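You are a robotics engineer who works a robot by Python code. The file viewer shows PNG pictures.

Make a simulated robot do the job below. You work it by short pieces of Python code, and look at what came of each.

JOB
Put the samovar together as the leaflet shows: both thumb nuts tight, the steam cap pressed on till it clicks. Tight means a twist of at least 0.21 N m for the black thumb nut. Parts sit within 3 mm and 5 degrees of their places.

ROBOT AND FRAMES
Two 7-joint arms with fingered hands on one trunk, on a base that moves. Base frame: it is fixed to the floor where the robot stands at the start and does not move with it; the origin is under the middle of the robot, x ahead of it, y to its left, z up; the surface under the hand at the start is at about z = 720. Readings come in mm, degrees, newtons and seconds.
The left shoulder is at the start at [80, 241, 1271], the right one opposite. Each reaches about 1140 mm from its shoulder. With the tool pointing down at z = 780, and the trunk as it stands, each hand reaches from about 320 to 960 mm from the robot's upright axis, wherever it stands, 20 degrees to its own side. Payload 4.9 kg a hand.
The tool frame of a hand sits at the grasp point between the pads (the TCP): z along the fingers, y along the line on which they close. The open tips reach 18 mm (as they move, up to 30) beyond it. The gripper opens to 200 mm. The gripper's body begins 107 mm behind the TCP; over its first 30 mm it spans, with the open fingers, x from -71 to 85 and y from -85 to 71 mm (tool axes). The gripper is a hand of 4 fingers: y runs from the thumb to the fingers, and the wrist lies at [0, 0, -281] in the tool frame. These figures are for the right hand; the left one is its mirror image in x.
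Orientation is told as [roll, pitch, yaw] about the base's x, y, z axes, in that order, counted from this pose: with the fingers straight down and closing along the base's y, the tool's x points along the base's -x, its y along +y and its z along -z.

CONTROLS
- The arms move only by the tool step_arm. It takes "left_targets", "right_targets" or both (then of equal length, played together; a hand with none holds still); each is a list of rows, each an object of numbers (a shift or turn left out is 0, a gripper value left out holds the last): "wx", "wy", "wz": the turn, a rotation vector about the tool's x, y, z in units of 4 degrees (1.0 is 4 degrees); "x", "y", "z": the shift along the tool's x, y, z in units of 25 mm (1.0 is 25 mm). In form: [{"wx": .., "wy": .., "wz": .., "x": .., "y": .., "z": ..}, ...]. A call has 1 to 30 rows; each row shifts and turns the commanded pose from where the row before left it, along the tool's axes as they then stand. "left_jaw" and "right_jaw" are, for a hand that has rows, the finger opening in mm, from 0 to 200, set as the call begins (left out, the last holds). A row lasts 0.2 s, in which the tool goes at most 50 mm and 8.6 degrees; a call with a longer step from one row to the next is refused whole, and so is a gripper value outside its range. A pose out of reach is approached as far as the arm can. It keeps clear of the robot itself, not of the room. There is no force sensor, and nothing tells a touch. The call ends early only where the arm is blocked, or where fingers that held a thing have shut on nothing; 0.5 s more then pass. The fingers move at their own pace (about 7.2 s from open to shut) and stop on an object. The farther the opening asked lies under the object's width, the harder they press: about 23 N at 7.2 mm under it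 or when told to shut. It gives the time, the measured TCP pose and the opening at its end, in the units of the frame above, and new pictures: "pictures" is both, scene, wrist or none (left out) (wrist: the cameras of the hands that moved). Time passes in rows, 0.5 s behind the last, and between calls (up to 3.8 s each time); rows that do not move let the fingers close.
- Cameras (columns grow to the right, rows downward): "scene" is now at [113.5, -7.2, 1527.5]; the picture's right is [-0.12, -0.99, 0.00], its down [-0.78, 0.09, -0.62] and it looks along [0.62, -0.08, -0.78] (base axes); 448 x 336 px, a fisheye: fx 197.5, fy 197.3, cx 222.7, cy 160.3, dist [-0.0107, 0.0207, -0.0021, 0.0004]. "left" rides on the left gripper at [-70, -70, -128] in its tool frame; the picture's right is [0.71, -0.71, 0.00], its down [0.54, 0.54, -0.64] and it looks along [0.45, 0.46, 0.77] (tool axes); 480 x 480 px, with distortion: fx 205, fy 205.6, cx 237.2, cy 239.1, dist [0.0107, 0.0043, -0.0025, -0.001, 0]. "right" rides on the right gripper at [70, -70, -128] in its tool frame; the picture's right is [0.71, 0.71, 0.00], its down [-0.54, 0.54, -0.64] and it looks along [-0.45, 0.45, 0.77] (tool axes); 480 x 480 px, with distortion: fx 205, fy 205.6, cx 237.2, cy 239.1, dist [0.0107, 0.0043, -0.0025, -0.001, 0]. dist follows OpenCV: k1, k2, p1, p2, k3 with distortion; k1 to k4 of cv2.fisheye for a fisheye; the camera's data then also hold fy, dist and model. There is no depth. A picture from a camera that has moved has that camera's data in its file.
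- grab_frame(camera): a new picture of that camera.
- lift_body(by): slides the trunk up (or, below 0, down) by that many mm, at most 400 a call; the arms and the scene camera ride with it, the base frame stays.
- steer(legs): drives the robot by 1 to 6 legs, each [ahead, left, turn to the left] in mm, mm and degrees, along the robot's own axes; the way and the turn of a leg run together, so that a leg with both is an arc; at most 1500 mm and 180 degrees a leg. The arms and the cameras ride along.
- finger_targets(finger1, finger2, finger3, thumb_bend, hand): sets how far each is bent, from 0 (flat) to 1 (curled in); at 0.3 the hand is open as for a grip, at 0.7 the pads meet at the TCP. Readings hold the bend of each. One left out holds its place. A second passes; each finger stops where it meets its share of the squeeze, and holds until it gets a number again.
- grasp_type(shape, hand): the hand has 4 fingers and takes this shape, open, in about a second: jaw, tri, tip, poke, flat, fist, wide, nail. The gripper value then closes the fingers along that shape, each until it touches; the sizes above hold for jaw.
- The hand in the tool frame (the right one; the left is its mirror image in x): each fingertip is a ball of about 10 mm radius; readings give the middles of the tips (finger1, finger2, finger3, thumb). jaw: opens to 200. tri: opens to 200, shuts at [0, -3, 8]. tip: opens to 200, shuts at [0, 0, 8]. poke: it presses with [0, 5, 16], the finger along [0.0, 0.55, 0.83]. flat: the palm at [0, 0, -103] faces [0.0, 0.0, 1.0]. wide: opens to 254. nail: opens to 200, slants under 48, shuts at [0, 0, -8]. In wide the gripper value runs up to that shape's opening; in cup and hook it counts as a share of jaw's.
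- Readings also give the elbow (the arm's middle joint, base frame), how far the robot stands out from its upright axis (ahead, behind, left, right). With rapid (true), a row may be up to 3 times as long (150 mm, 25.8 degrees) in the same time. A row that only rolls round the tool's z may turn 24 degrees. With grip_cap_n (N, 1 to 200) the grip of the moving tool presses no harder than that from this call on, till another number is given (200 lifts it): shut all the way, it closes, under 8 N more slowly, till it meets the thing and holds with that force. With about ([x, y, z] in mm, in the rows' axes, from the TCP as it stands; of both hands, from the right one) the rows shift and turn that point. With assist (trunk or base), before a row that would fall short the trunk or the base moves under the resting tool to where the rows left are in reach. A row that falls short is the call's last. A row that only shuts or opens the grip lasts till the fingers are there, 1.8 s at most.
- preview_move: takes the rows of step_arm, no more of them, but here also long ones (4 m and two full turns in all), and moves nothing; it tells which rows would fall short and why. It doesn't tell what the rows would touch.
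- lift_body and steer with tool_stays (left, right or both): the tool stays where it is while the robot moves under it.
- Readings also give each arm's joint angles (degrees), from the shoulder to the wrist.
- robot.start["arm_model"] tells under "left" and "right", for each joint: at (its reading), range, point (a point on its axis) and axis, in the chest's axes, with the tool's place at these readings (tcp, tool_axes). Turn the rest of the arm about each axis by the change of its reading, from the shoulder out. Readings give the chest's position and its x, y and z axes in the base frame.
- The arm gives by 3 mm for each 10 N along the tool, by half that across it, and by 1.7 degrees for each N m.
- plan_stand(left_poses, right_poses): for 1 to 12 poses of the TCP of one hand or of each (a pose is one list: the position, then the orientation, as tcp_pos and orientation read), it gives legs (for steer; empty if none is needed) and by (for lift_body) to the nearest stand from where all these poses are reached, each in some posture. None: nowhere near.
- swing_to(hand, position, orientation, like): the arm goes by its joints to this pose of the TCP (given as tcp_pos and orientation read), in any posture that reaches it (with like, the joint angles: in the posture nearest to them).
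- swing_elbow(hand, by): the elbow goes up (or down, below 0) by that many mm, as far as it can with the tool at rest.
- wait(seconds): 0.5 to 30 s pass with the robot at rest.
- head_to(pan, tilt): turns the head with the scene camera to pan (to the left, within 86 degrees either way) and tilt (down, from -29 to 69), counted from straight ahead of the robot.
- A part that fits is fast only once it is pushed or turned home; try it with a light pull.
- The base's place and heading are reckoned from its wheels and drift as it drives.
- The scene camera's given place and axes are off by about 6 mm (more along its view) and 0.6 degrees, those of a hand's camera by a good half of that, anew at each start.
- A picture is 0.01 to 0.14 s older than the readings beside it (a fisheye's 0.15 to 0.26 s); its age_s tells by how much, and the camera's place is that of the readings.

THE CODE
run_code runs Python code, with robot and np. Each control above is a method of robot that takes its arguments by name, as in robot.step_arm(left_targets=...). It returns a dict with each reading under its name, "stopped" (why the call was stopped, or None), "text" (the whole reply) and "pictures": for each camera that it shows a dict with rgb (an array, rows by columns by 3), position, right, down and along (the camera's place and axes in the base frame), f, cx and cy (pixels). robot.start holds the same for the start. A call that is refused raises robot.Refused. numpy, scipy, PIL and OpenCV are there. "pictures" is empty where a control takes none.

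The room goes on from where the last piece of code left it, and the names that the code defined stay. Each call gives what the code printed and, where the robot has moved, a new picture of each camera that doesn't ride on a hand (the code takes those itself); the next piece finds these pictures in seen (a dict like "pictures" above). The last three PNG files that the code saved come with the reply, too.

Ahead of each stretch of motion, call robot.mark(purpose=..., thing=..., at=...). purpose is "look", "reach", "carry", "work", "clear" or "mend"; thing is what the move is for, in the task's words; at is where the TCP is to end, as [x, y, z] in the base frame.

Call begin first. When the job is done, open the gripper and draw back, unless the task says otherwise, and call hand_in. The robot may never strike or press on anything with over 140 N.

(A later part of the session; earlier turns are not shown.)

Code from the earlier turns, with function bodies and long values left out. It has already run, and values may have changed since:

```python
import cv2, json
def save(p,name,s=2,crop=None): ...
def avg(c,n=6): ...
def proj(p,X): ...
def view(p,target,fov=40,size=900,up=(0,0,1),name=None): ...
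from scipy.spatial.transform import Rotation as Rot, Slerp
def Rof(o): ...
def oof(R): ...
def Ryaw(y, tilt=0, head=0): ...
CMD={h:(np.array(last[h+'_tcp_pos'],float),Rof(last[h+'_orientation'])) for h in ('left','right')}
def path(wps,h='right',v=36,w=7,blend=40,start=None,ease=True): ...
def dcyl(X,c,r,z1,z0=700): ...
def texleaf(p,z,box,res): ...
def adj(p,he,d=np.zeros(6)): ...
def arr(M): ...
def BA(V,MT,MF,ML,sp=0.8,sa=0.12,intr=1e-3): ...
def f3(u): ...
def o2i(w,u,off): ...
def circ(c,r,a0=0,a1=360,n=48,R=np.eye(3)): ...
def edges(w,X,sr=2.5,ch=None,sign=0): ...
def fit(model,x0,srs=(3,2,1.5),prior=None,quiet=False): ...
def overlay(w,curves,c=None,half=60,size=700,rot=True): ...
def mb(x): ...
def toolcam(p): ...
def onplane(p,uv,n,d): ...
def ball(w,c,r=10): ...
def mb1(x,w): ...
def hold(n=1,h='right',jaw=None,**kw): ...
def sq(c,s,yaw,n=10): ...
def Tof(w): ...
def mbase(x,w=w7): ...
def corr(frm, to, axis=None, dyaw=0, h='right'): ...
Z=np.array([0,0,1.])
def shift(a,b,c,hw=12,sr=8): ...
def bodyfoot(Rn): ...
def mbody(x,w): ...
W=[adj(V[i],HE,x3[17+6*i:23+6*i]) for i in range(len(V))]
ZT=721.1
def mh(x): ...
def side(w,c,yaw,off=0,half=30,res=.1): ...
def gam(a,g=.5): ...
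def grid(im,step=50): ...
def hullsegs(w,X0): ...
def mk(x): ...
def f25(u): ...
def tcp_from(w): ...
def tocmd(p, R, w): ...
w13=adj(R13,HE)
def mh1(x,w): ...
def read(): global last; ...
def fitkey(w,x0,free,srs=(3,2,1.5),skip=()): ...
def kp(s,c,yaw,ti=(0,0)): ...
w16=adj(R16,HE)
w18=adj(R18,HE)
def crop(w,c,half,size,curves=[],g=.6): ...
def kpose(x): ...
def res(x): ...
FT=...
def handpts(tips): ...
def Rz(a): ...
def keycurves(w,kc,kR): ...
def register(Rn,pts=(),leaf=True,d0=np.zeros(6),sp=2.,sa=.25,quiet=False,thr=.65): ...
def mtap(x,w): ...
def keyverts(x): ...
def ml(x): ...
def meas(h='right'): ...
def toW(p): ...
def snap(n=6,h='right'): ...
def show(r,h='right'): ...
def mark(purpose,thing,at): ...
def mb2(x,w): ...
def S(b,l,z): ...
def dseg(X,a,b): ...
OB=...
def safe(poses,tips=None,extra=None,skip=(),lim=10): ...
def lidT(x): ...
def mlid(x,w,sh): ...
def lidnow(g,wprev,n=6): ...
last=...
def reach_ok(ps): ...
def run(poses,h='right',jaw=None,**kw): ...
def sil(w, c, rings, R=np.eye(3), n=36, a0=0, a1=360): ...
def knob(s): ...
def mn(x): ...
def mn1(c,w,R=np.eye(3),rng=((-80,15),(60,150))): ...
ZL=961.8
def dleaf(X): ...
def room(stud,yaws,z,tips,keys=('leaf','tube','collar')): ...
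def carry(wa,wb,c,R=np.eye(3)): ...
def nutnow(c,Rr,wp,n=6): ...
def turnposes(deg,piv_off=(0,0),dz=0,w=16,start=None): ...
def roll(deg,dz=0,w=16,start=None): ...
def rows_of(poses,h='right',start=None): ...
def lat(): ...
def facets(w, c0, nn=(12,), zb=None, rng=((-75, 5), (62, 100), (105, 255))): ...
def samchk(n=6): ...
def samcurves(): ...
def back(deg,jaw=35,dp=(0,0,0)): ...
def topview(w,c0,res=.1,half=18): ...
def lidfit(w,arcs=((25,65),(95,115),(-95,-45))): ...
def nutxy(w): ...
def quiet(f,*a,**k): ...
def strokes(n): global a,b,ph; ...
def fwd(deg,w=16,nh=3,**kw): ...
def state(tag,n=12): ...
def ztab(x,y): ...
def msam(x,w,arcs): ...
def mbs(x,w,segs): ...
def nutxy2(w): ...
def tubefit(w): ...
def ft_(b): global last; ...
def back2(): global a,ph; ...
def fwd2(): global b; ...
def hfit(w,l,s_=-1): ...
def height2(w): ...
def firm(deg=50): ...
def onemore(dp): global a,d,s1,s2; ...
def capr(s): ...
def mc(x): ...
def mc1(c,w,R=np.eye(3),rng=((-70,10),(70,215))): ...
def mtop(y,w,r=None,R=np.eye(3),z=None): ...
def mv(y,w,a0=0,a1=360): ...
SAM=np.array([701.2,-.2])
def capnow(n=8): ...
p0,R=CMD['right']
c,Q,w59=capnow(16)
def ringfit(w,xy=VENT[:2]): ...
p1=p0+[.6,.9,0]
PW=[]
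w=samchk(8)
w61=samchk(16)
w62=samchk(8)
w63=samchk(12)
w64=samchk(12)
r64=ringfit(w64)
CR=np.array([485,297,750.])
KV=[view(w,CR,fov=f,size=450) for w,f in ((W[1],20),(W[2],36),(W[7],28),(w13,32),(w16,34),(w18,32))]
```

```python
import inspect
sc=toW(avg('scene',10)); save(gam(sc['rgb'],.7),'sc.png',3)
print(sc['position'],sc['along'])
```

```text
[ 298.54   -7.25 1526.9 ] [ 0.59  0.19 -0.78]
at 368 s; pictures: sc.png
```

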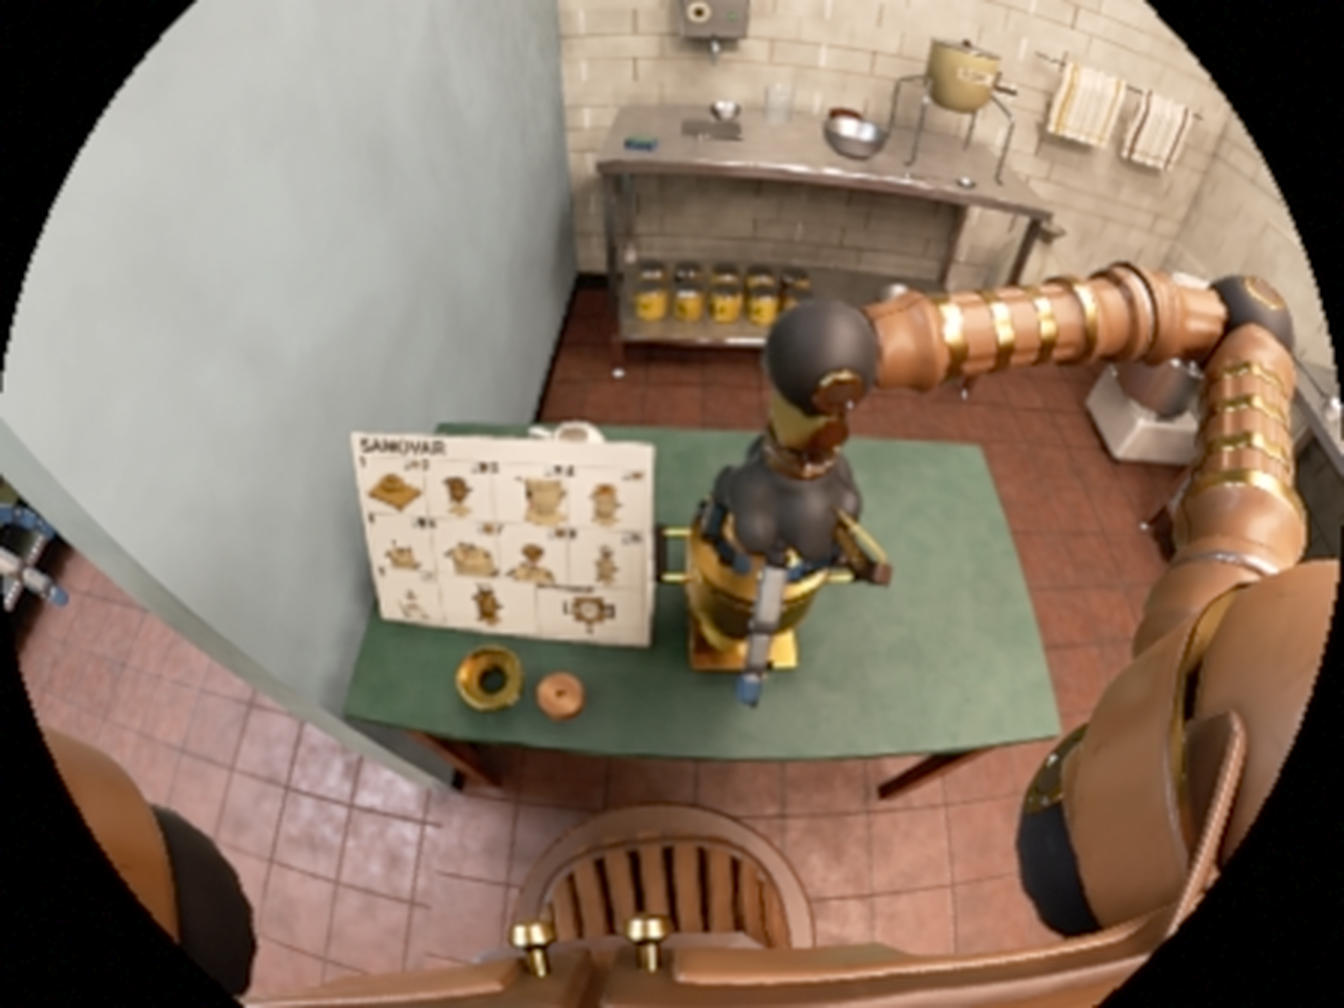

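```python
import re
allw={k:v for k,v in globals().items() if re.fullmatch(r'w\d+[a-z]?',k) and isinstance(v,dict) and 'rgb' in v}
for i,w_ in enumerate(W): allw['W%d'%i]=w_
CR=np.array([484.5,296.5,745])
L_=[]
for k,w_ in allw.items():
    d=CR-w_['position'];uv=proj(w_,CR)[0]
    if d@w_['along']/np.linalg.norm(d)>.55 and (uv>15).all() and (uv<465).all(): L_.append((np.linalg.norm(d),k))
L_.sort();print([(int(a),k) for a,k in L_])
ims=[]
for a,k in L_[:12]:
    im=gam(view(allw[k],CR,np.degrees(150/a),380)['rgb'],.7).copy();cv2.putText(im,k,(5,20),0,.7,(255,255,255),2);ims.append(im)
while len(ims)<12: ims.append(ims[0]*0)
save(np.vstack([np.hstack(ims[i:i+4]) for i in (0,4,8)]),'a.png',1)
print(FT)
```

```text
[(198, 'w16'), (198, 'w17'), (220, 'w18'), (226, 'w14'), (226, 'w13'), (227, 'w15'), (256, 'W7'), (436, 'W6'), (486, 'w22'), (488, 'w21'), (497, 'w20'), (498, 'w19'), (523, 'W1'), (538, 'w57'), (540, 'w56'), (541, 'w59'), (541, 'w61'), (542, 'w62'), (542, 'w55'), (543, 'w63'), (544, 'w58'), (545, 'w65'), (545, 'w64'), (548, 'w54'), (554, 'w53'), (557, 'w60'), (605, 'w45'), (772, 'W0')]
[[ 10.   55.  -50.   31.  -17. ]
 [ 26.6  65.  -50.6  46.5 -15. ]
 [ 37.   74.6 -52.4  55.  -18. ]
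 [ 65.   85.  -58.   80.  -20. ]
 [ 89.   91.  -63.   97.  -23. ]
 [110.   91.  -63.  104.  -25. ]
 [138.  100.  -70.  121.  -38. ]
 [147.  103.  -72.  126.  -41. ]]
at 368 s; pictures: a.png
```

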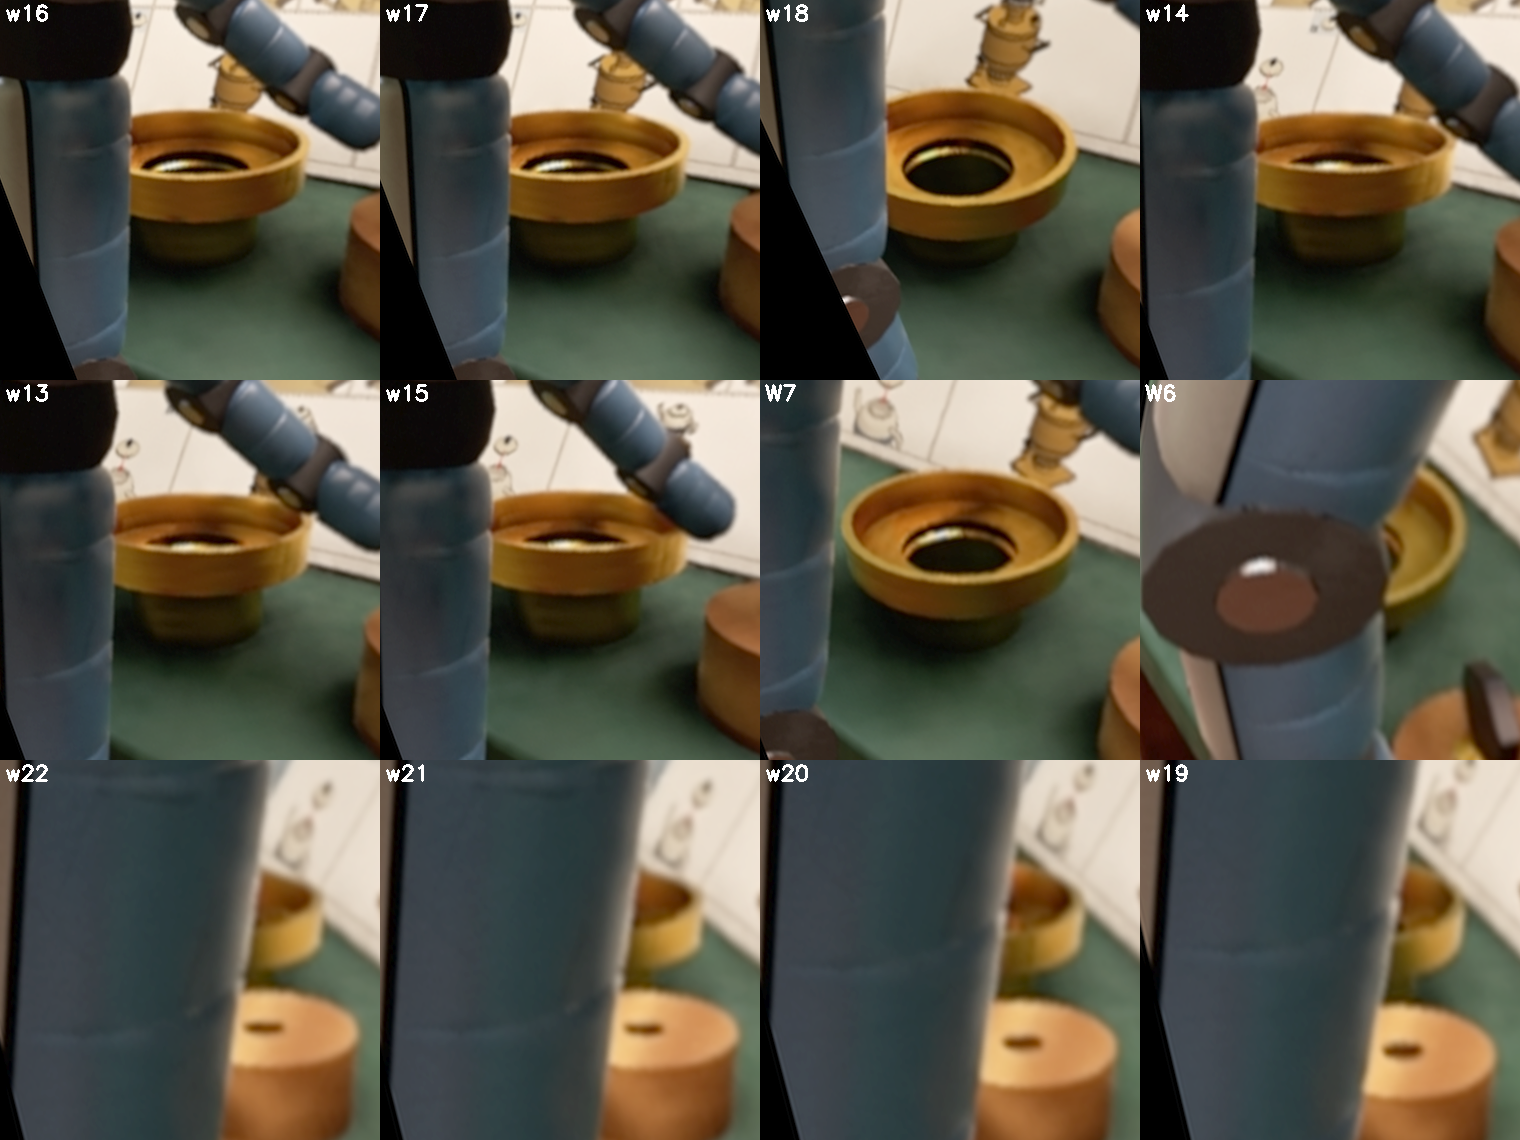

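```python
def mcr(x,ws):
    c=np.array([x[0],x[1],0]);r,zt,zb,rs=x[2:6];out=[]
    for w,segs in ws:
        for a0,a1 in segs: out.append((w,sil(w,c,[(r,zt),(r,zb)],n=16,a0=a0,a1=a1),None,0))
    return out
wsel=[(W[7],[(-10,60),(60,180),(180,320)]),(w18,[(140,220),(220,330)]),(w16,[(140,220),(220,290),(0,50)]),(w13,[(120,260),(0,60)]),(W[1],[(0,180),(180,350)])]
xc=fit(lambda x:mcr(x,wsel),[484.5,296.5,48,764,748,27],srs=(5,3,2,1.5),prior=lambda y:y[5]-27)
ims=[]
for w,_ in wsel:
    c=np.array([xc[0],xc[1],0])
    ims.append(crop(w,[xc[0],xc[1],745],205*75/np.linalg.norm(CR-w['position'])*1.25,500,[circ(c+Z*xc[3],xc[2]),circ(c+Z*xc[4],xc[2]),circ(c+Z*ZT,27)]))
ims.append(ims[0]*0)
save(np.vstack([np.hstack(ims[:3]),np.hstack(ims[3:])]),'a.png',1)
```

```text
fit [489.06 297.74  44.52 766.34 745.63  27.  ] n 98 mad 0.24
at 368 s; pictures: a.png
```

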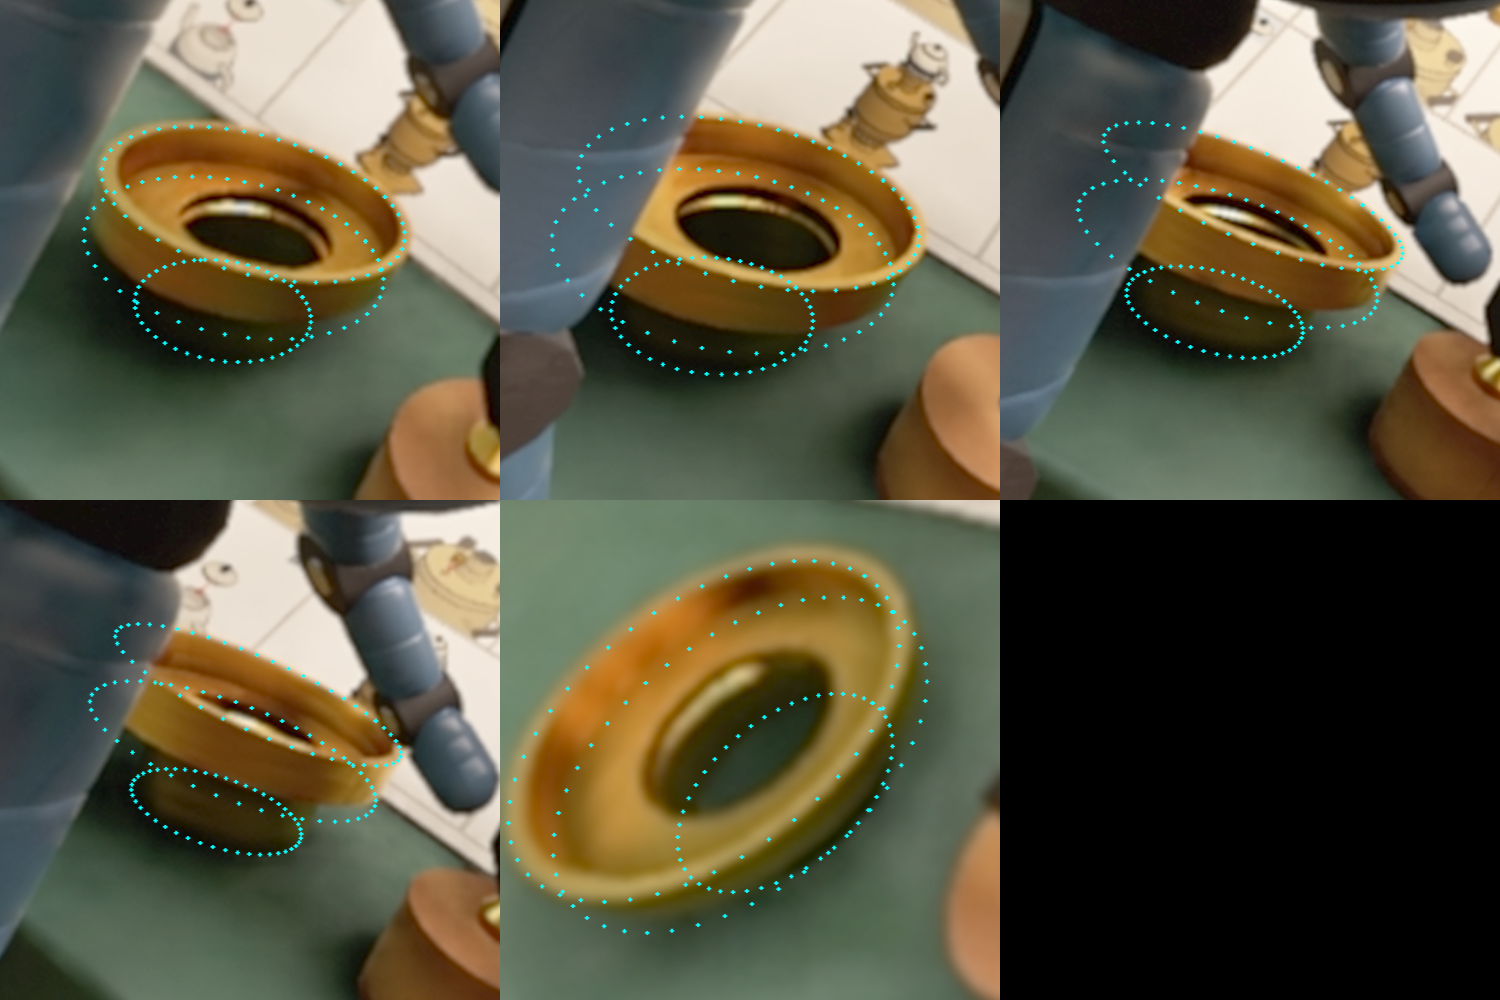

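```python
def mcr(x,ws):
    c=np.array([x[0],x[1],0]);r,zt,zb,rs=x[2:6];out=[]
    for w,segs in ws:
        for a0,a1,ch in segs: out.append((w,sil(w,c,[(r,zt),(r,zb)],n=16,a0=a0,a1=a1),ch,0))
    return out
RG=(1,-1,0);BL=(0,0,1)
wsel=[(W[7],[(-10,40,BL),(70,180,RG),(180,290,RG)]),(w18,[(140,220,RG),(220,290,RG),(-40,40,BL)]),(w16,[(140,220,RG),(220,260,RG),(0,50,BL)]),(w13,[(120,255,RG),(0,60,BL)]),(W[1],[(0,180,RG),(180,350,RG)])]
xc=fit(lambda x:mcr(x,wsel),[488.5,298,46,767,751,27],srs=(3,2,1.5),prior=lambda y:y[5]-27)
ims=[]
for w,_ in wsel:
    c=np.array([xc[0],xc[1],0])
    ims.append(crop(w,[xc[0],xc[1],745],205*75/np.linalg.norm(CR-w['position'])*1.25,500,[circ(c+Z*xc[3],xc[2]),circ(c+Z*xc[4],xc[2]),circ(c+Z*ZT,27),circ(c+Z*755,23)],g=.5))
ims.append(ims[0]*0)
save(np.vstack([np.hstack(ims[:3]),np.hstack(ims[3:])]),'a.png',1)
```

```text
fit [491.07 300.71  45.86 765.08 750.08  27.  ] n 160 mad 0.14
at 368 s; pictures: a.png
```

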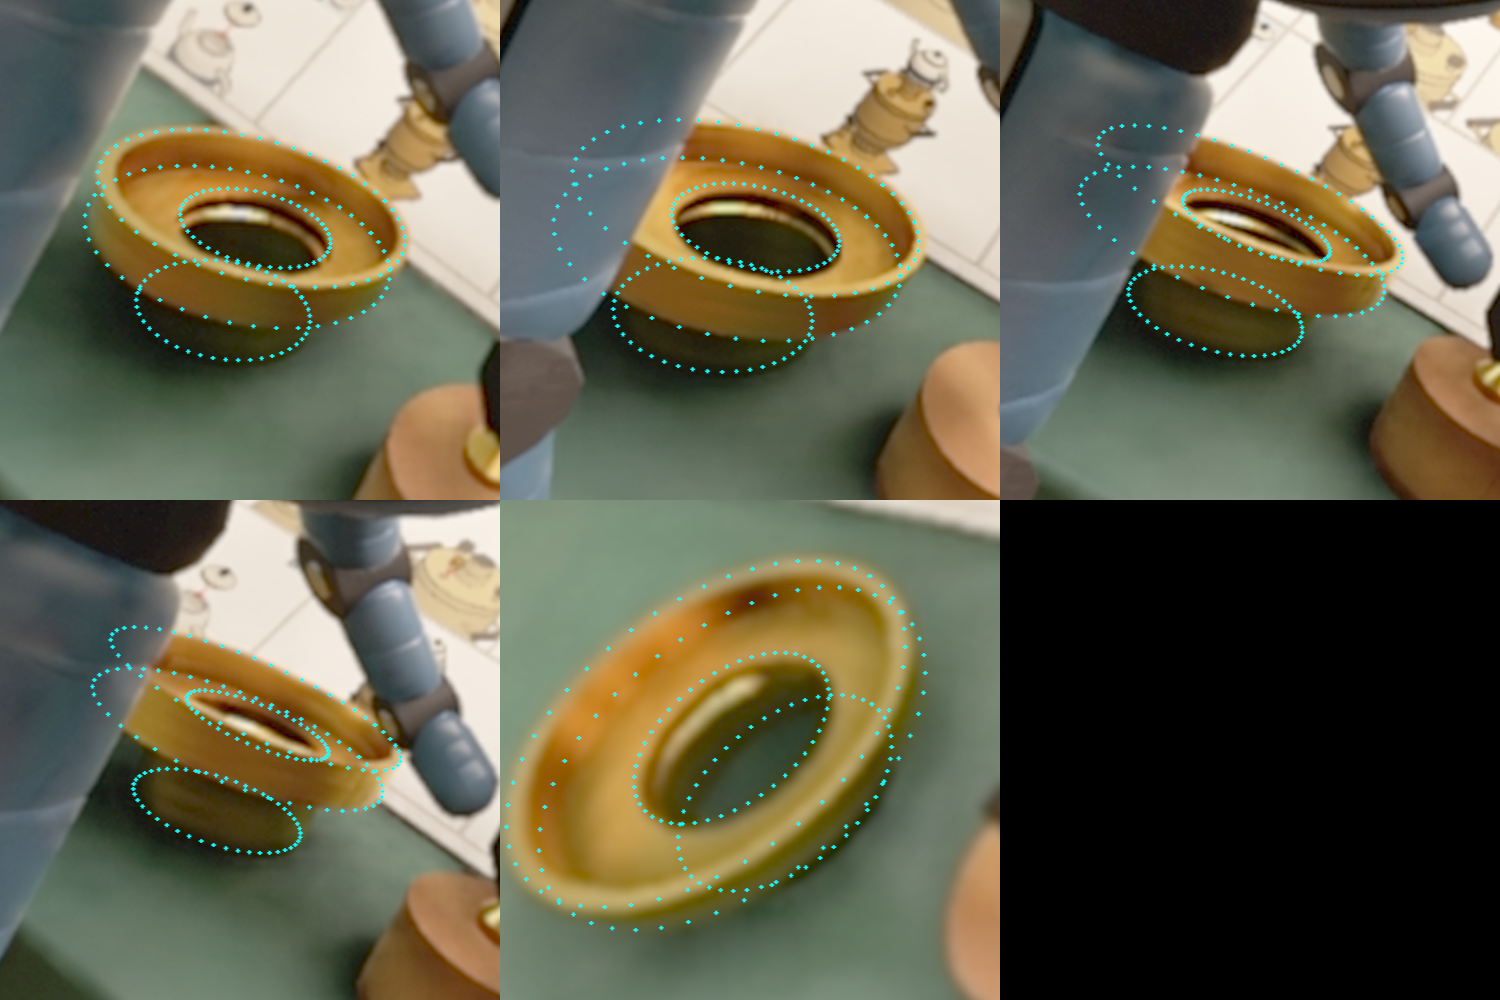

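```python
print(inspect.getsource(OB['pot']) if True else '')
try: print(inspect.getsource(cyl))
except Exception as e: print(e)
print(CMD['right'][0],last['right_joint angles'],last['right_elbow'] if 'right_elbow' in last else list(last.keys()))
```

```text
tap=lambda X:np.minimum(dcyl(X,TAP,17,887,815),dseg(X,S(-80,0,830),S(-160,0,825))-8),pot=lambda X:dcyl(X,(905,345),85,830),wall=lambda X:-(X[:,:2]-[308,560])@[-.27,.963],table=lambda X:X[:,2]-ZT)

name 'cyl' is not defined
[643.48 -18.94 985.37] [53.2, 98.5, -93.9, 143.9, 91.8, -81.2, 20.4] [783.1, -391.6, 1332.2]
at 368 s; pictures: none, as the robot has not moved
```

```python
CR=np.array([xc[0],xc[1],0]);OB['crown']=lambda X:dcyl(X,CR[:2],46,765);OB['holder']=lambda X:dcyl(X,(508,205),31,752)
ps=path([((640,-19,1045),Ryaw(3))],v=24)
safe(ps,skip=('body',))
mark('clear','steam cap',ps[-1][0])
run(ps)
last=robot.grasp_type(shape='jaw',hand='right')
print(last['right_fingertips'],meas())
def tipsr(op): r=op/2+10;return np.array([[r,0,8],[0,r,8],[-r,0,8],[0,-r,8]],float)
ps=path([((545,110,1040),Ryaw(-12)),((485,270,930),Ryaw(-30)),((CR[0]-1.5,CR[1]-2,815),Ryaw(-32))],v=40,blend=60)
print(safe(ps),safe(ps,tipsr(120)),reach_ok(ps))
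```

```text
5 rows; hand {'tube': (27, 0), 'handles': (49, 0), 'collar': (21, 0), 'nutL': (48, 0), 'nutR': (46, 0)} arm {} jmargin 3 q [ 54. 102. -85. 143. 101. -83.  21.]
t 369.8 stop None | tcp [ 641.54  -17.48 1047.1 ] [-0.3   0.3   3.23] | cmd [ 640.  -19. 1045.] [0. 0. 3.] | w 32.2
   tips [[146.5, -0.3, -13.5], [-0.7, 25.9, 8.5], [-145.7, -0.2, -13.3], [0.3, -26.9, 8.0]] q [54.8, 102.3, -84.9, 143.3, 101.7, -83.3, 20.3] elbow [767.7, -401.4, 1367.9] chestz 1270.4
[[110.8, -0.6, 8.4], [-0.5, 107.2, 9.3], [-110.6, -0.2, 7.5], [-0.6, -108.5, 10.9]] (array([ 641.54,  -17.48, 1046.7 ]), array([[-1.  , -0.06, -0.01],
       [-0.06,  1.  , -0.01],
       [ 0.01, -0.01, -1.  ]]))
14 rows; hand {'leaf': (32, 13), 'body': (53, 4), 'tube': (18, 1), 'handles': (54, 6), 'table': (73, 13), 'collar': (42, 1), 'nutL': (30, 3), 'nutR': (48, 0), 'crown': (61, 13), 'holder': (58, 13)} arm {} jmargin 4 q [  -3.   89. -112.  108.   82.  -70.   79.]
14 rows; hand {'leaf': (56, 13), 'body': (60, 3), 'tube': (17, 1), 'handles': (70, 6), 'table': (75, 13), 'collar': (41, 1), 'nutL': (42, 2), 'nutR': (54, 0), 'crown': (37, 13), 'holder': (54, 13)} arm {} jmargin 4 q [  -3.   89. -112.  108.   82.  -70.   79.]
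True True True
at 371 s; pictures: scene
```

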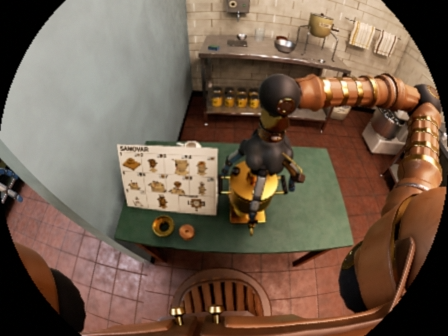

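```python
R70=snap(6);w70=register(R70);print(tcp_from(w70)[0],tubefit(w70))
ps=path([((545,110,1052),Ryaw(-12)),((485,270,930),Ryaw(-30)),((CR[0]-1.5,CR[1]-2,812),Ryaw(-32))],v=38,blend=60)
assert safe(ps)
mark('reach','crown',(CR[0],CR[1],765.5))
run(ps,jaw=120)
R71=snap(6);w71=register(R71);print(tcp_from(w71)[0],oof(tcp_from(w71)[1]))
c=CR
save(np.hstack([crop(w70,(240,240),240,750),crop(w71,(240,240),240,750,[circ(c+Z*xc[3],xc[2]),circ(c+Z*xc[4],xc[2])])]),'a.png',1)
```

```text
reg table 113 leaf 151 d [ 1.37  0.9  -0.29  0.07  0.01  0.  ] sd [0.56 0.53 0.29 0.06 0.08 0.02] mad 0.07 []
[ 642.14  -16.62 1047.13] [700.57  -0.44]
15 rows; hand {'leaf': (30, 14), 'body': (61, 5), 'tube': (21, 1), 'handles': (58, 7), 'table': (70, 14), 'collar': (45, 0), 'nutL': (39, 3), 'nutR': (48, 0), 'crown': (59, 14), 'holder': (56, 14)} arm {} jmargin 4 q [  -3.   89. -113.  108.   82.  -69.   80.]
t 374.9 stop None | tcp [489.03 297.43 814.5 ] [ -0.3    0.2  -32.07] | cmd [489.57 298.71 812.  ] [  0.   0. -32.] | w 119.9
   tips [[68.7, 0.1, 7.6], [0.8, 68.8, 7.1], [-68.8, 0.4, 8.6], [-0.2, -69.9, 7.5]] q [-2.3, 89.5, -112.4, 109.0, 81.9, -68.9, 80.1] elbow [744.2, 17.3, 1251.6] chestz 1269.6
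reg table 0 leaf 33 d [ 0.87  0.8  -0.39  0.01 -0.02  0.1 ] sd [0.79 0.98 0.88 0.15 0.21 0.18] mad 0.07 []
[489.63 298.96 814.21] [ -0.22   0.1  -31.86]
at 375 s; pictures: scene, a.png
```

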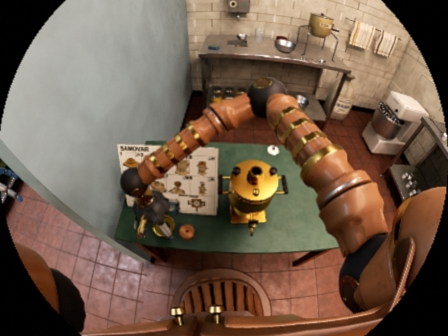

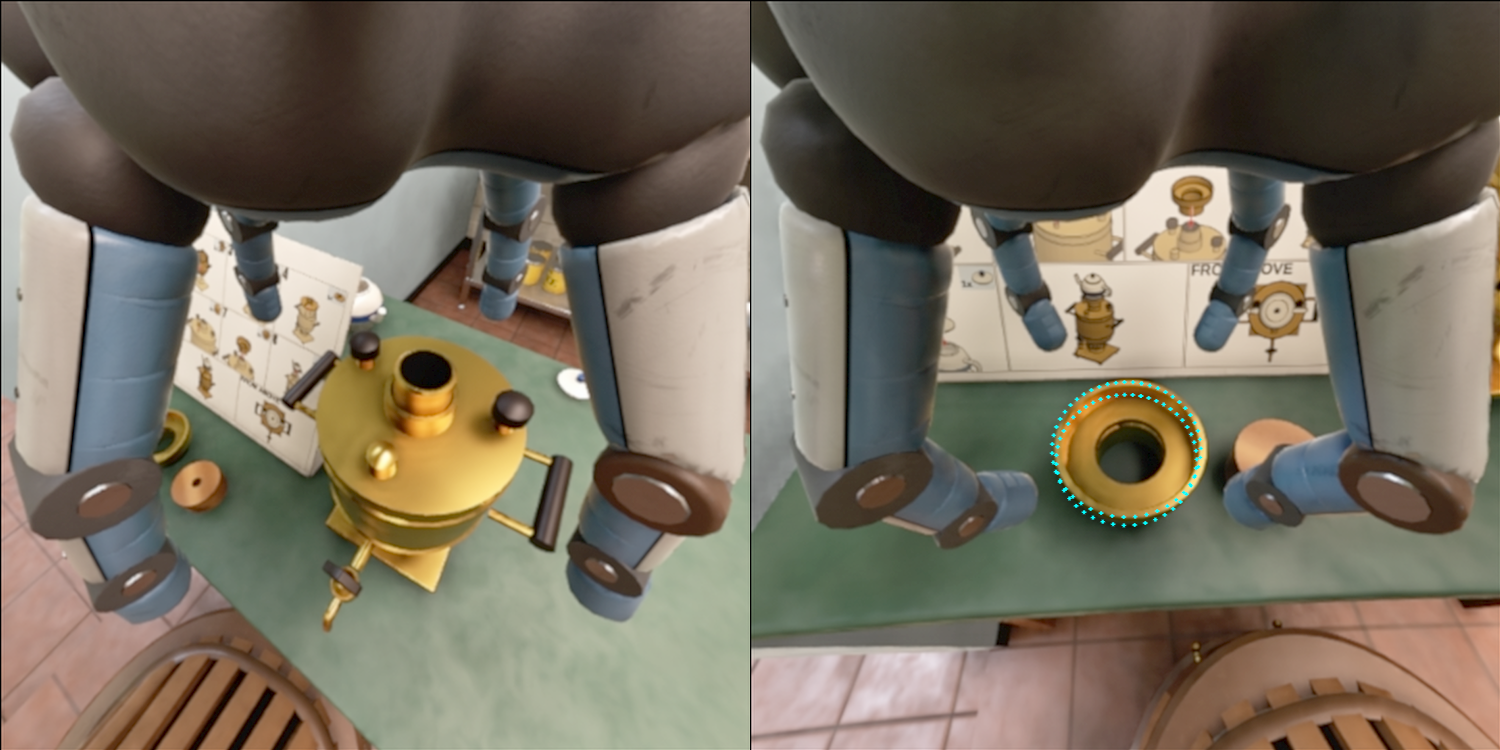

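```python
ws2=wsel+[(w71,[(30,180,RG),(180,330,RG)])]
xc2=fit(lambda x:mcr(x,ws2),xc,srs=(3,2,1.5),prior=lambda y:y[5]-27)
x1=fit(lambda x:mcr(np.r_[x,xc2[3:]],[(w71,[(30,180,RG),(180,330,RG)])]),xc2[:3],srs=(3,2,1.5))
c=np.array([x1[0],x1[1],0])
a=crop(w71,c+Z*755,60,600,[circ(c+Z*765,x1[2]),circ(c+Z*753,23)])
b=crop(w71,(240-(1095-1125)*.64,240-(320-375)*.64),40,600,g=1)
d=crop(w71,(240-(1275-1125)*.64,240-(315-375)*.64),40,600,g=1)
save(np.hstack([a,b,d]),'a.png',1)
ims=[]
PT=np.array([905,345,770.])
L_=[]
allw['w70']=w70
for k,w_ in allw.items():
    d=PT-w_['position'];uv=proj(w_,PT)[0]
    if d@w_['along']/np.linalg.norm(d)>.55 and (uv>15).all() and (uv<465).all(): L_.append((np.linalg.norm(d),k))
ims=[]
for a,k in L_:
    im=gam(view(allw[k],PT,np.degrees(260/a),190)['rgb'],.7).copy();cv2.putText(im,k,(5,20),0,.6,(255,255,0),2);ims.append(im)
while len(ims)%10: ims.append(ims[0]*0)
save(np.vstack([np.hstack(ims[i:i+10]) for i in range(0,len(ims),10)]),'b.png',1)
```

```text
fit [490.79 300.31  45.53 765.34 750.16  27.  ] n 168 mad 0.2
fit [493.34 298.26  46.12] n 15 mad 0.2
at 375 s; pictures: a.png, b.png
```

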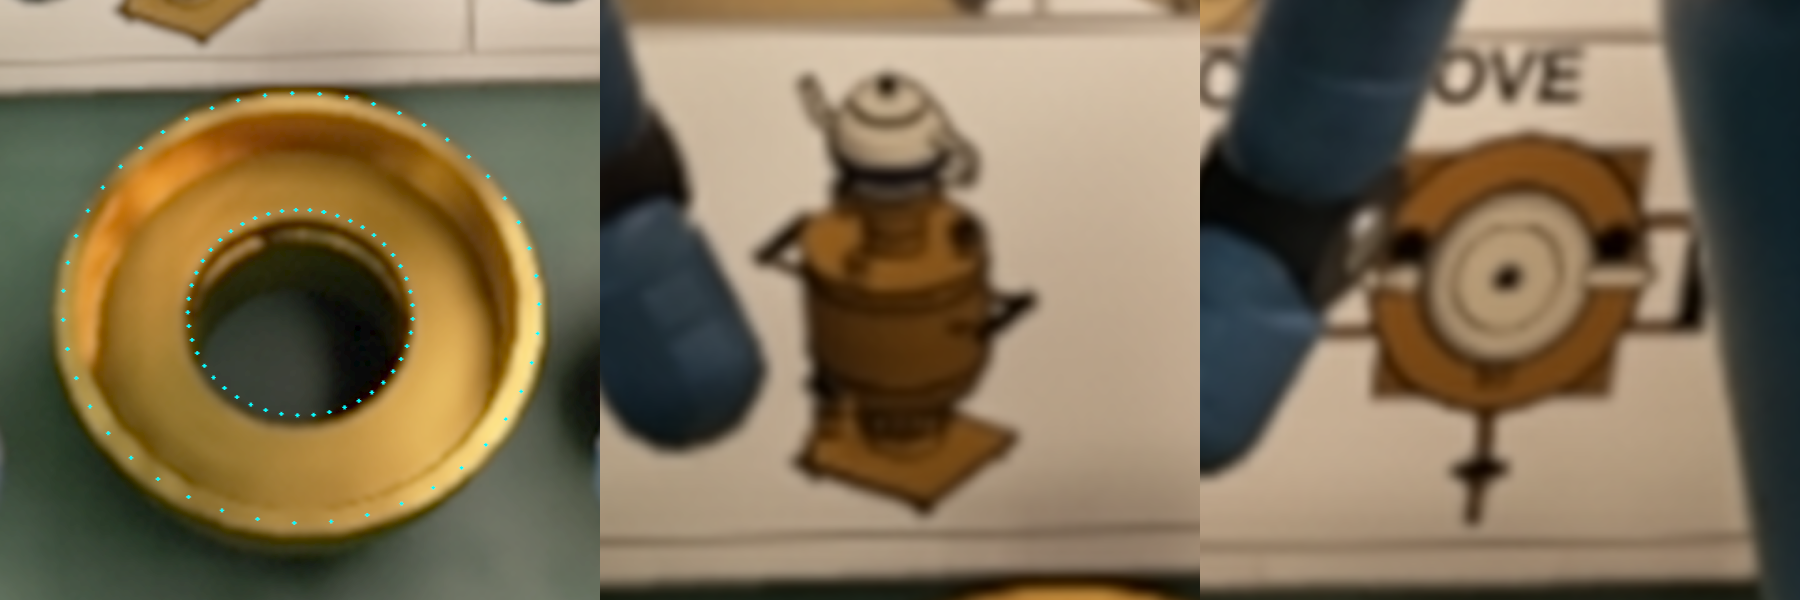

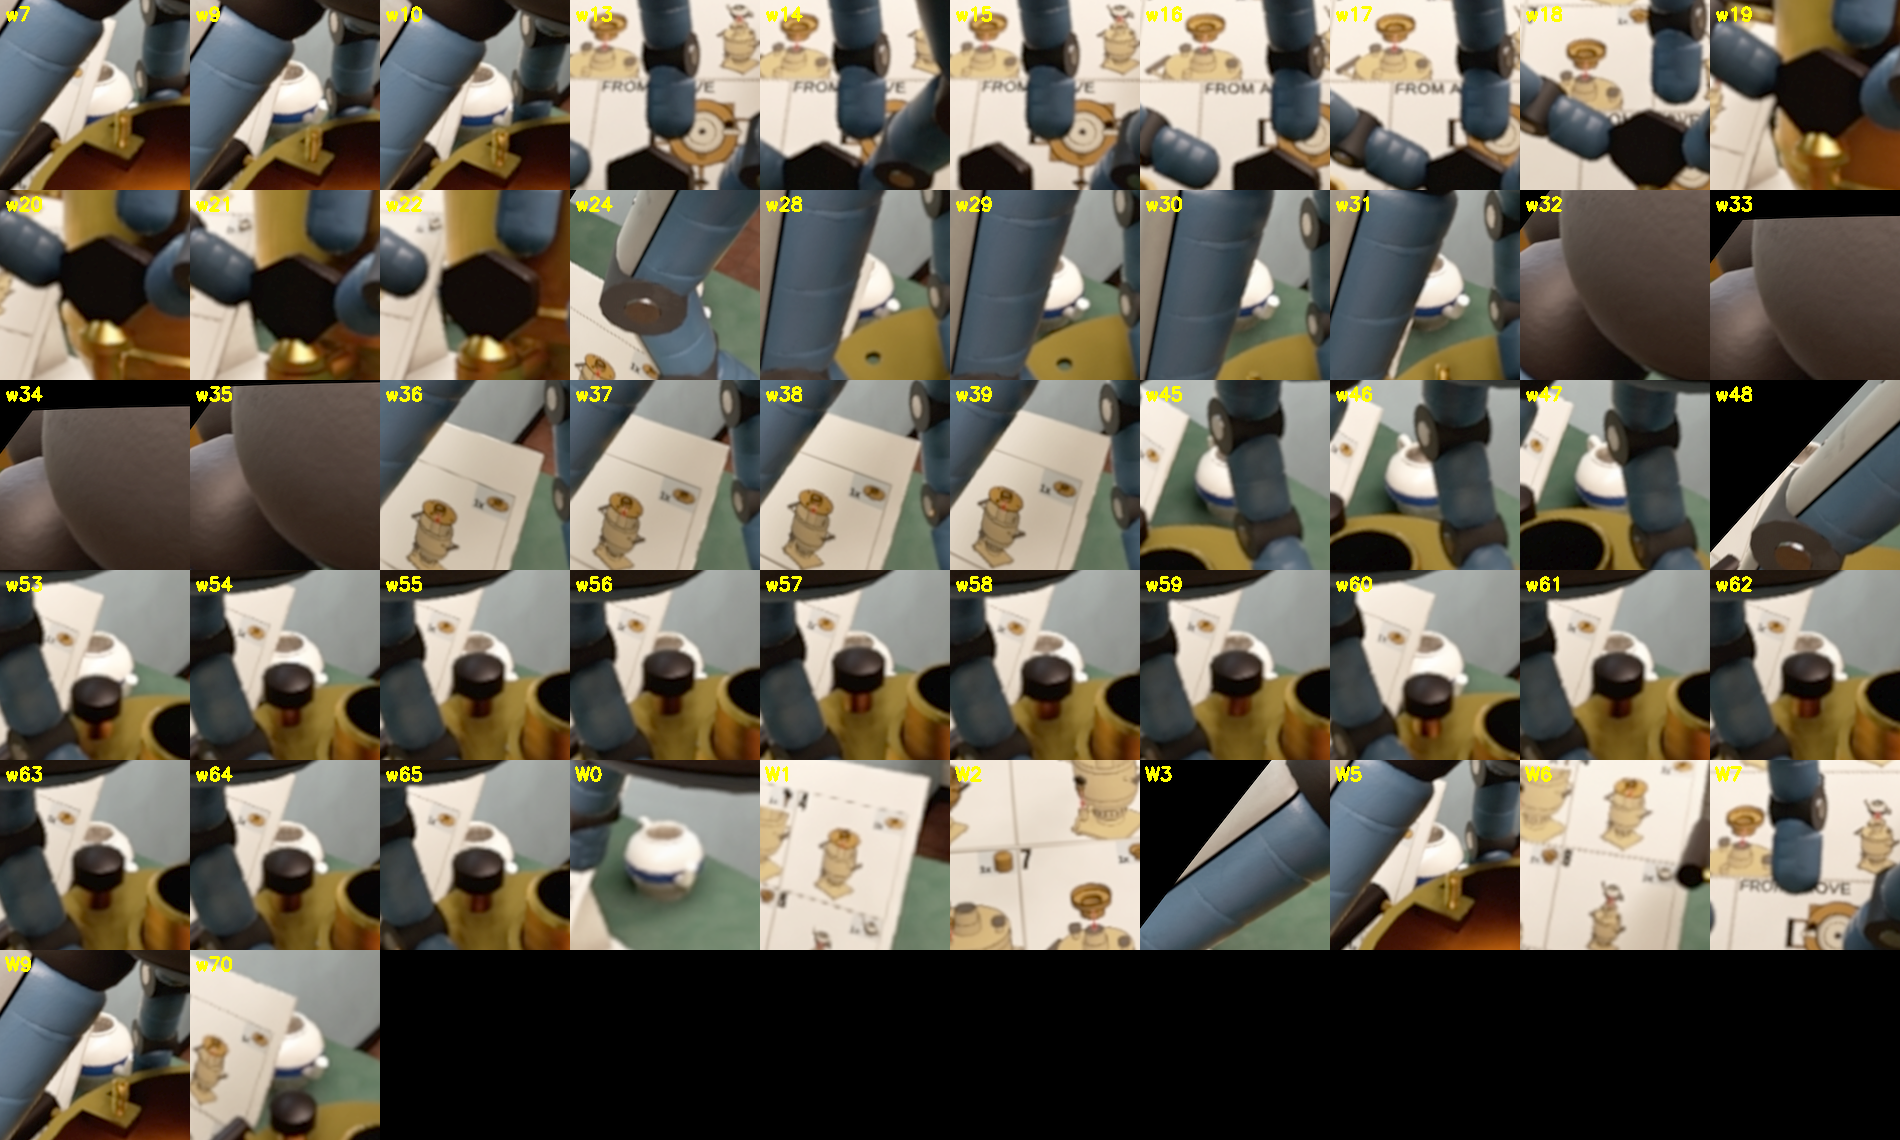

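```python
RB=(1,0,-1);RR=(1,0,0)
def mcr2(x):
    c=np.array([x[0],x[1],0]);out=mcr(x,wsel)
    out+=[(w71,circ(c+Z*x[3],x[2],40,345,60),RR,0),(w71,circ(c+Z*x[6],x[7],0,354,50),RR,0),(W[7],circ(c+Z*x[6],x[7],0,354,30),RR,0),(w18,circ(c+Z*x[6],x[7],0,354,30),RR,0)]
    return out
xc2=fit(mcr2,[491,299,47,765,750,27,752,23],srs=(3,2,1.5),prior=lambda y:y[5]-27)
x1=fit(lambda x:[(w71,circ([x[0],x[1],765],x[2],40,345,60),RR,0),(w71,circ([x[0],x[1],x[3]],x[4],0,354,50),RR,0)],[491,299,47,752,23],srs=(3,2,1.5))
c=np.array([x1[0],x1[1],0])
cv=[circ(c+Z*765,x1[2]),circ(c+Z*x1[3],x1[4]),circ(c+Z*750,x1[2])]
save(np.hstack([crop(w71,c+Z*755,60,600,cv),crop(W[7],c+Z*755,70,600,cv),crop(w18,c+Z*755,75,600,cv)]),'a.png',1)
```

```text
fit [491.13 298.3   46.27 765.72 751.18  27.   753.07  23.04] n 309 mad 0.26
fit [492.19 298.38  46.84 750.8   23.37] n 109 mad 0.11
at 375 s; pictures: a.png
```

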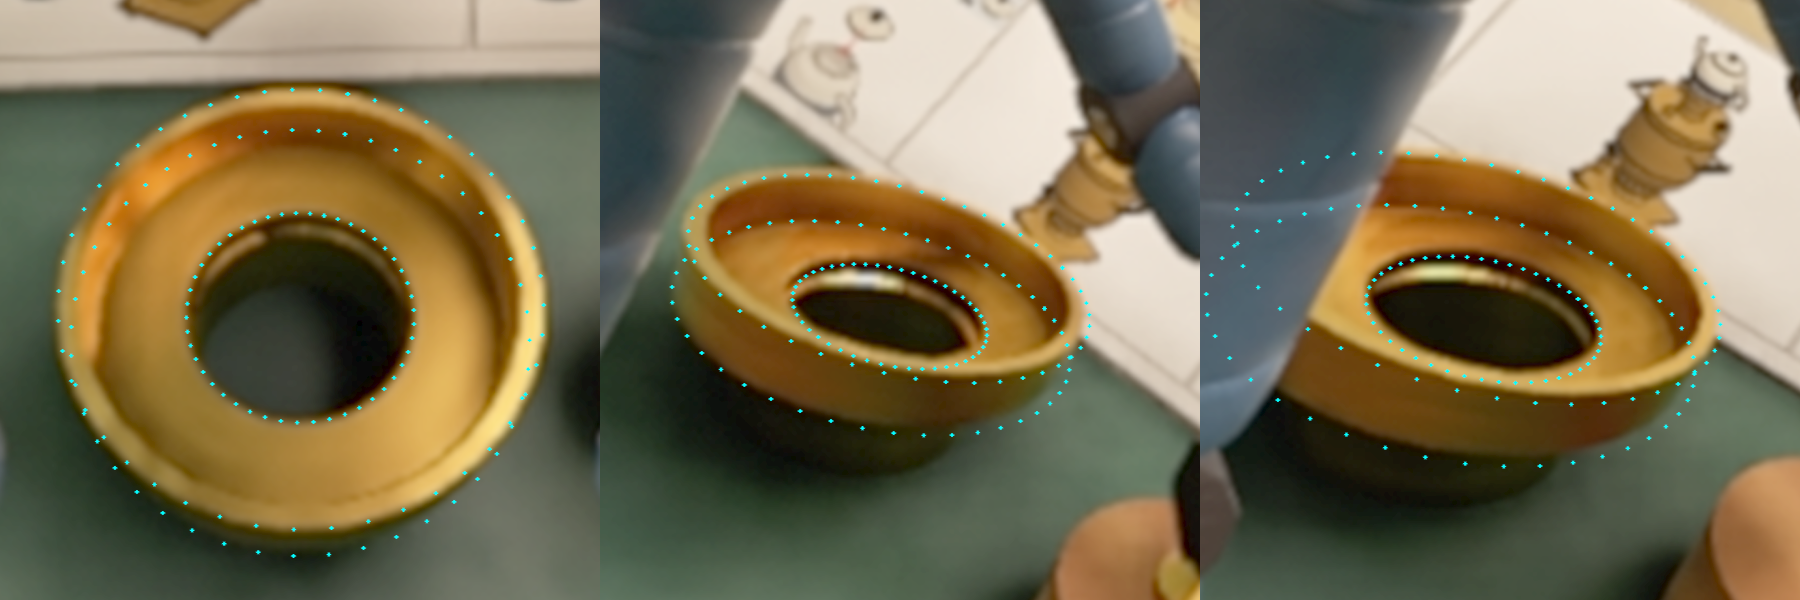

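```python
CR=np.array([491.5,298.3,0])
p,R=tocmd((CR[0],CR[1],766.0),Ryaw(-32),w71)
ps=path([(p,R)],v=20);assert safe(ps,skip=('crown',),lim=8)
run(ps,jaw=110)
hold(1,jaw=80,grip_cap_n=20)
R72=snap(6);w72=register(R72);print(tcp_from(w72)[0],oof(tcp_from(w72)[1]))
def Rt(a,b): return Rot.from_rotvec(np.radians([a,b,0])).as_matrix()
def mcrown(x,w,segs=((0,354),)):
    R=Rt(x[3],x[4]);c=x[:3]
    return [(w,circ(c,46.5,a0,a1,max(8,int((a1-a0)/6)),R=R),RR,0) for a0,a1 in segs]+[(w,circ(c+R@[0,0,-14.1],23.2,0,354,50,R=R),RR,0)]
sg=[(-32+14+90*k,-32+76+90*k) for k in range(4)]
xk=fit(lambda x:mcrown(x,w72,sg),[*CR[:2],766.3,0,0],srs=(3,2,1.5))
save(np.hstack([crop(w72,(240,240),240,750),crop(w72,xk[:3],85,750,[m[1] for m in mcrown(xk,w72,sg)])]),'a.png',1)
```

```text
5 rows; hand {'leaf': (31, 4), 'table': (24, 4), 'holder': (22, 4)} arm {} jmargin 31 q [  -3.   86. -116.  105.   78.  -66.   80.]
t 376.3 stop None | tcp [489.92 296.52 764.1 ] [ -0.4    0.1  -31.97] | cmd [491.44 298.06 763.79] [  0.22  -0.1  -32.14] | w 110.0
   tips [[64.1, 0.5, 8.1], [-0.3, 63.4, 8.5], [-65.2, 0.1, 8.2], [-0.5, -64.5, 8.3]] q [-3.1, 85.6, -115.7, 106.0, 78.0, -66.6, 79.7] elbow [741.7, 23.8, 1220.1] chestz 1271.3
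t 377.4 stop None | tcp [490.02 296.52 763.9 ] [ -0.4    0.1  -31.97] | cmd [491.44 298.06 763.79] [  0.22  -0.1  -32.14] | w 87.6
   tips [[52.4, 0.4, 7.8], [-0.4, 51.0, 7.3], [-51.6, -0.3, 6.7], [-0.7, -51.1, 7.0]] q [-3.1, 85.6, -115.7, 106.0, 78.0, -66.6, 79.7] elbow [743.1, 20.5, 1220.4] chestz 1271.2
reg table 0 leaf 9 d [ 1.13  0.66 -0.82  0.06  0.02  0.  ] sd [1.58 1.03 1.25 0.23 0.22 0.23] mad 0.25 []
[492.21 298.49 764.25] [ -0.25   0.09 -31.99]
fit [493.07 298.91 766.5   -0.19   0.13] n 89 mad 0.12
at 377 s; pictures: scene, a.png
```

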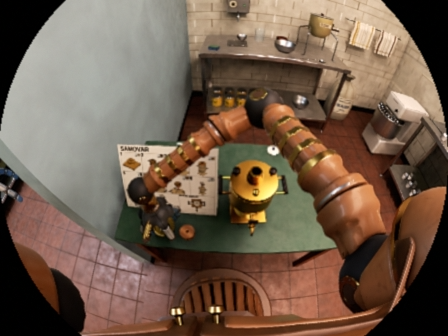

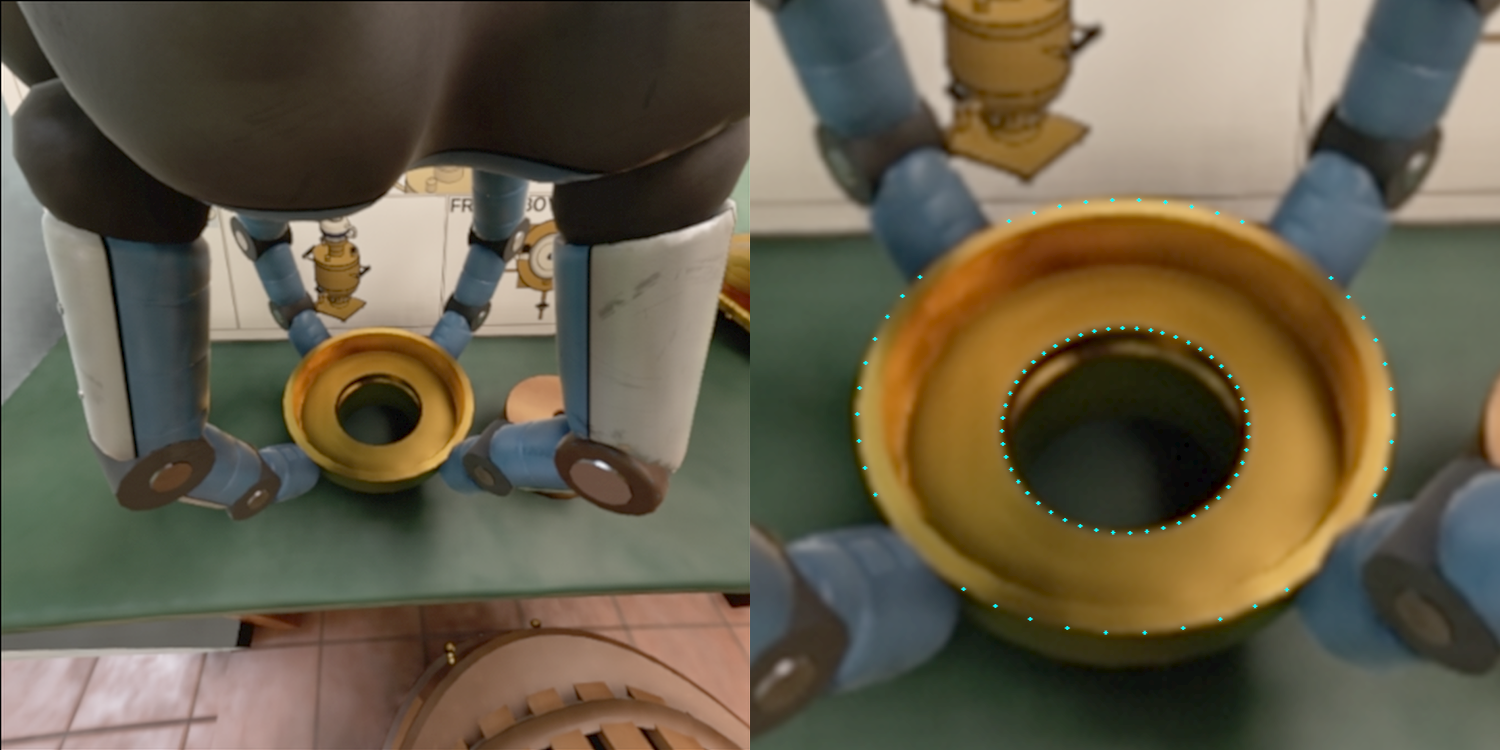

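```python
t72,T72=tcp_from(w72);ck=T72.T@(xk[:3]-t72);print('crown top in tool',ck)
exC=[(20*np.cos(a),20*np.sin(a),36,8) for a in np.arange(8)*np.pi/4]+[(39*np.cos(a),39*np.sin(a),5,9) for a in np.arange(12)*np.pi/6]
OB.pop('crown',None)
p0=CMD['right'][0]
ps=path([(p0+[0,0,60],None),((500,200,980),Ryaw(-5)),((600,70,1082),Ryaw(25)),((SAM[0]-1.5,SAM[1]-2,1078),Ryaw(45)),((SAM[0]-1.5,SAM[1]-2,1062),Ryaw(45))],v=34,blend=45)
assert safe(ps,extra=exC,skip=('table',),lim=8)
mark('carry','crown',(SAM[0],SAM[1],1027))
run(ps)
R73=snap(8);w73=register(R73);print(tcp_from(w73)[0],oof(tcp_from(w73)[1]))
c73,Q73=carry(w72,w73,xk[:3])
sg=[(45+14+90*k,45+76+90*k) for k in range(4)]
xk3=fit(lambda x:mcrown(x,w73,sg),[*c73,0,0],srs=(3,2,1.5));print(c73)
cv=[circ([*SAM,1007.6],22),circ([*SAM,1007.6],18.7),circ(S(17.6,62.9,990),17),circ(S(17.6,-62.9,990),17),circ([*SAM,ZL],86.5,n=90)]
save(np.hstack([crop(w73,(240,240),240,750),crop(w73,xk3[:3]-Z*30,110,750,cv,g=.5)]),'a.png',1)
```

```text
crown top in tool [-0.51  0.81 -2.26]
19 rows; hand {'leaf': (48, 0), 'body': (56, 18), 'tube': (10, 18), 'handles': (76, 10), 'collar': (34, 18), 'nutL': (40, 18), 'nutR': (37, 18), 'holder': (23, 0)} arm {} jmargin 10 q [ 55. 101. -84. 135. 102. -86. -30.]
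t 382.2 stop None | tcp [ 702.54   -1.   1063.4 ] [ 0.1   0.2  44.93] | cmd [ 699.7   -2.2 1062. ] [ 0.  0. 45.] | w 87.5
   tips [[52.4, 0.4, 7.8], [-0.4, 51.0, 7.3], [-51.6, -0.3, 6.7], [-0.7, -51.1, 7.0]] q [54.5, 100.1, -83.4, 134.5, 101.9, -87.5, -29.5] elbow [773.2, -403.0, 1354.2] chestz 1271.6
reg table 33 leaf 60 d [0.75 1.83 0.36 0.04 0.22 0.09] sd [0.6  0.86 0.45 0.1  0.07 0.04] mad 0.13 []
[ 702.27   -0.38 1063.05] [ 0.23  0.31 45.01]
fit [ 702.02    0.83 1065.11   -0.16    0.34] n 81 mad 0.24
[ 702.07    0.55 1065.31]
at 382 s; pictures: scene, a.png
```

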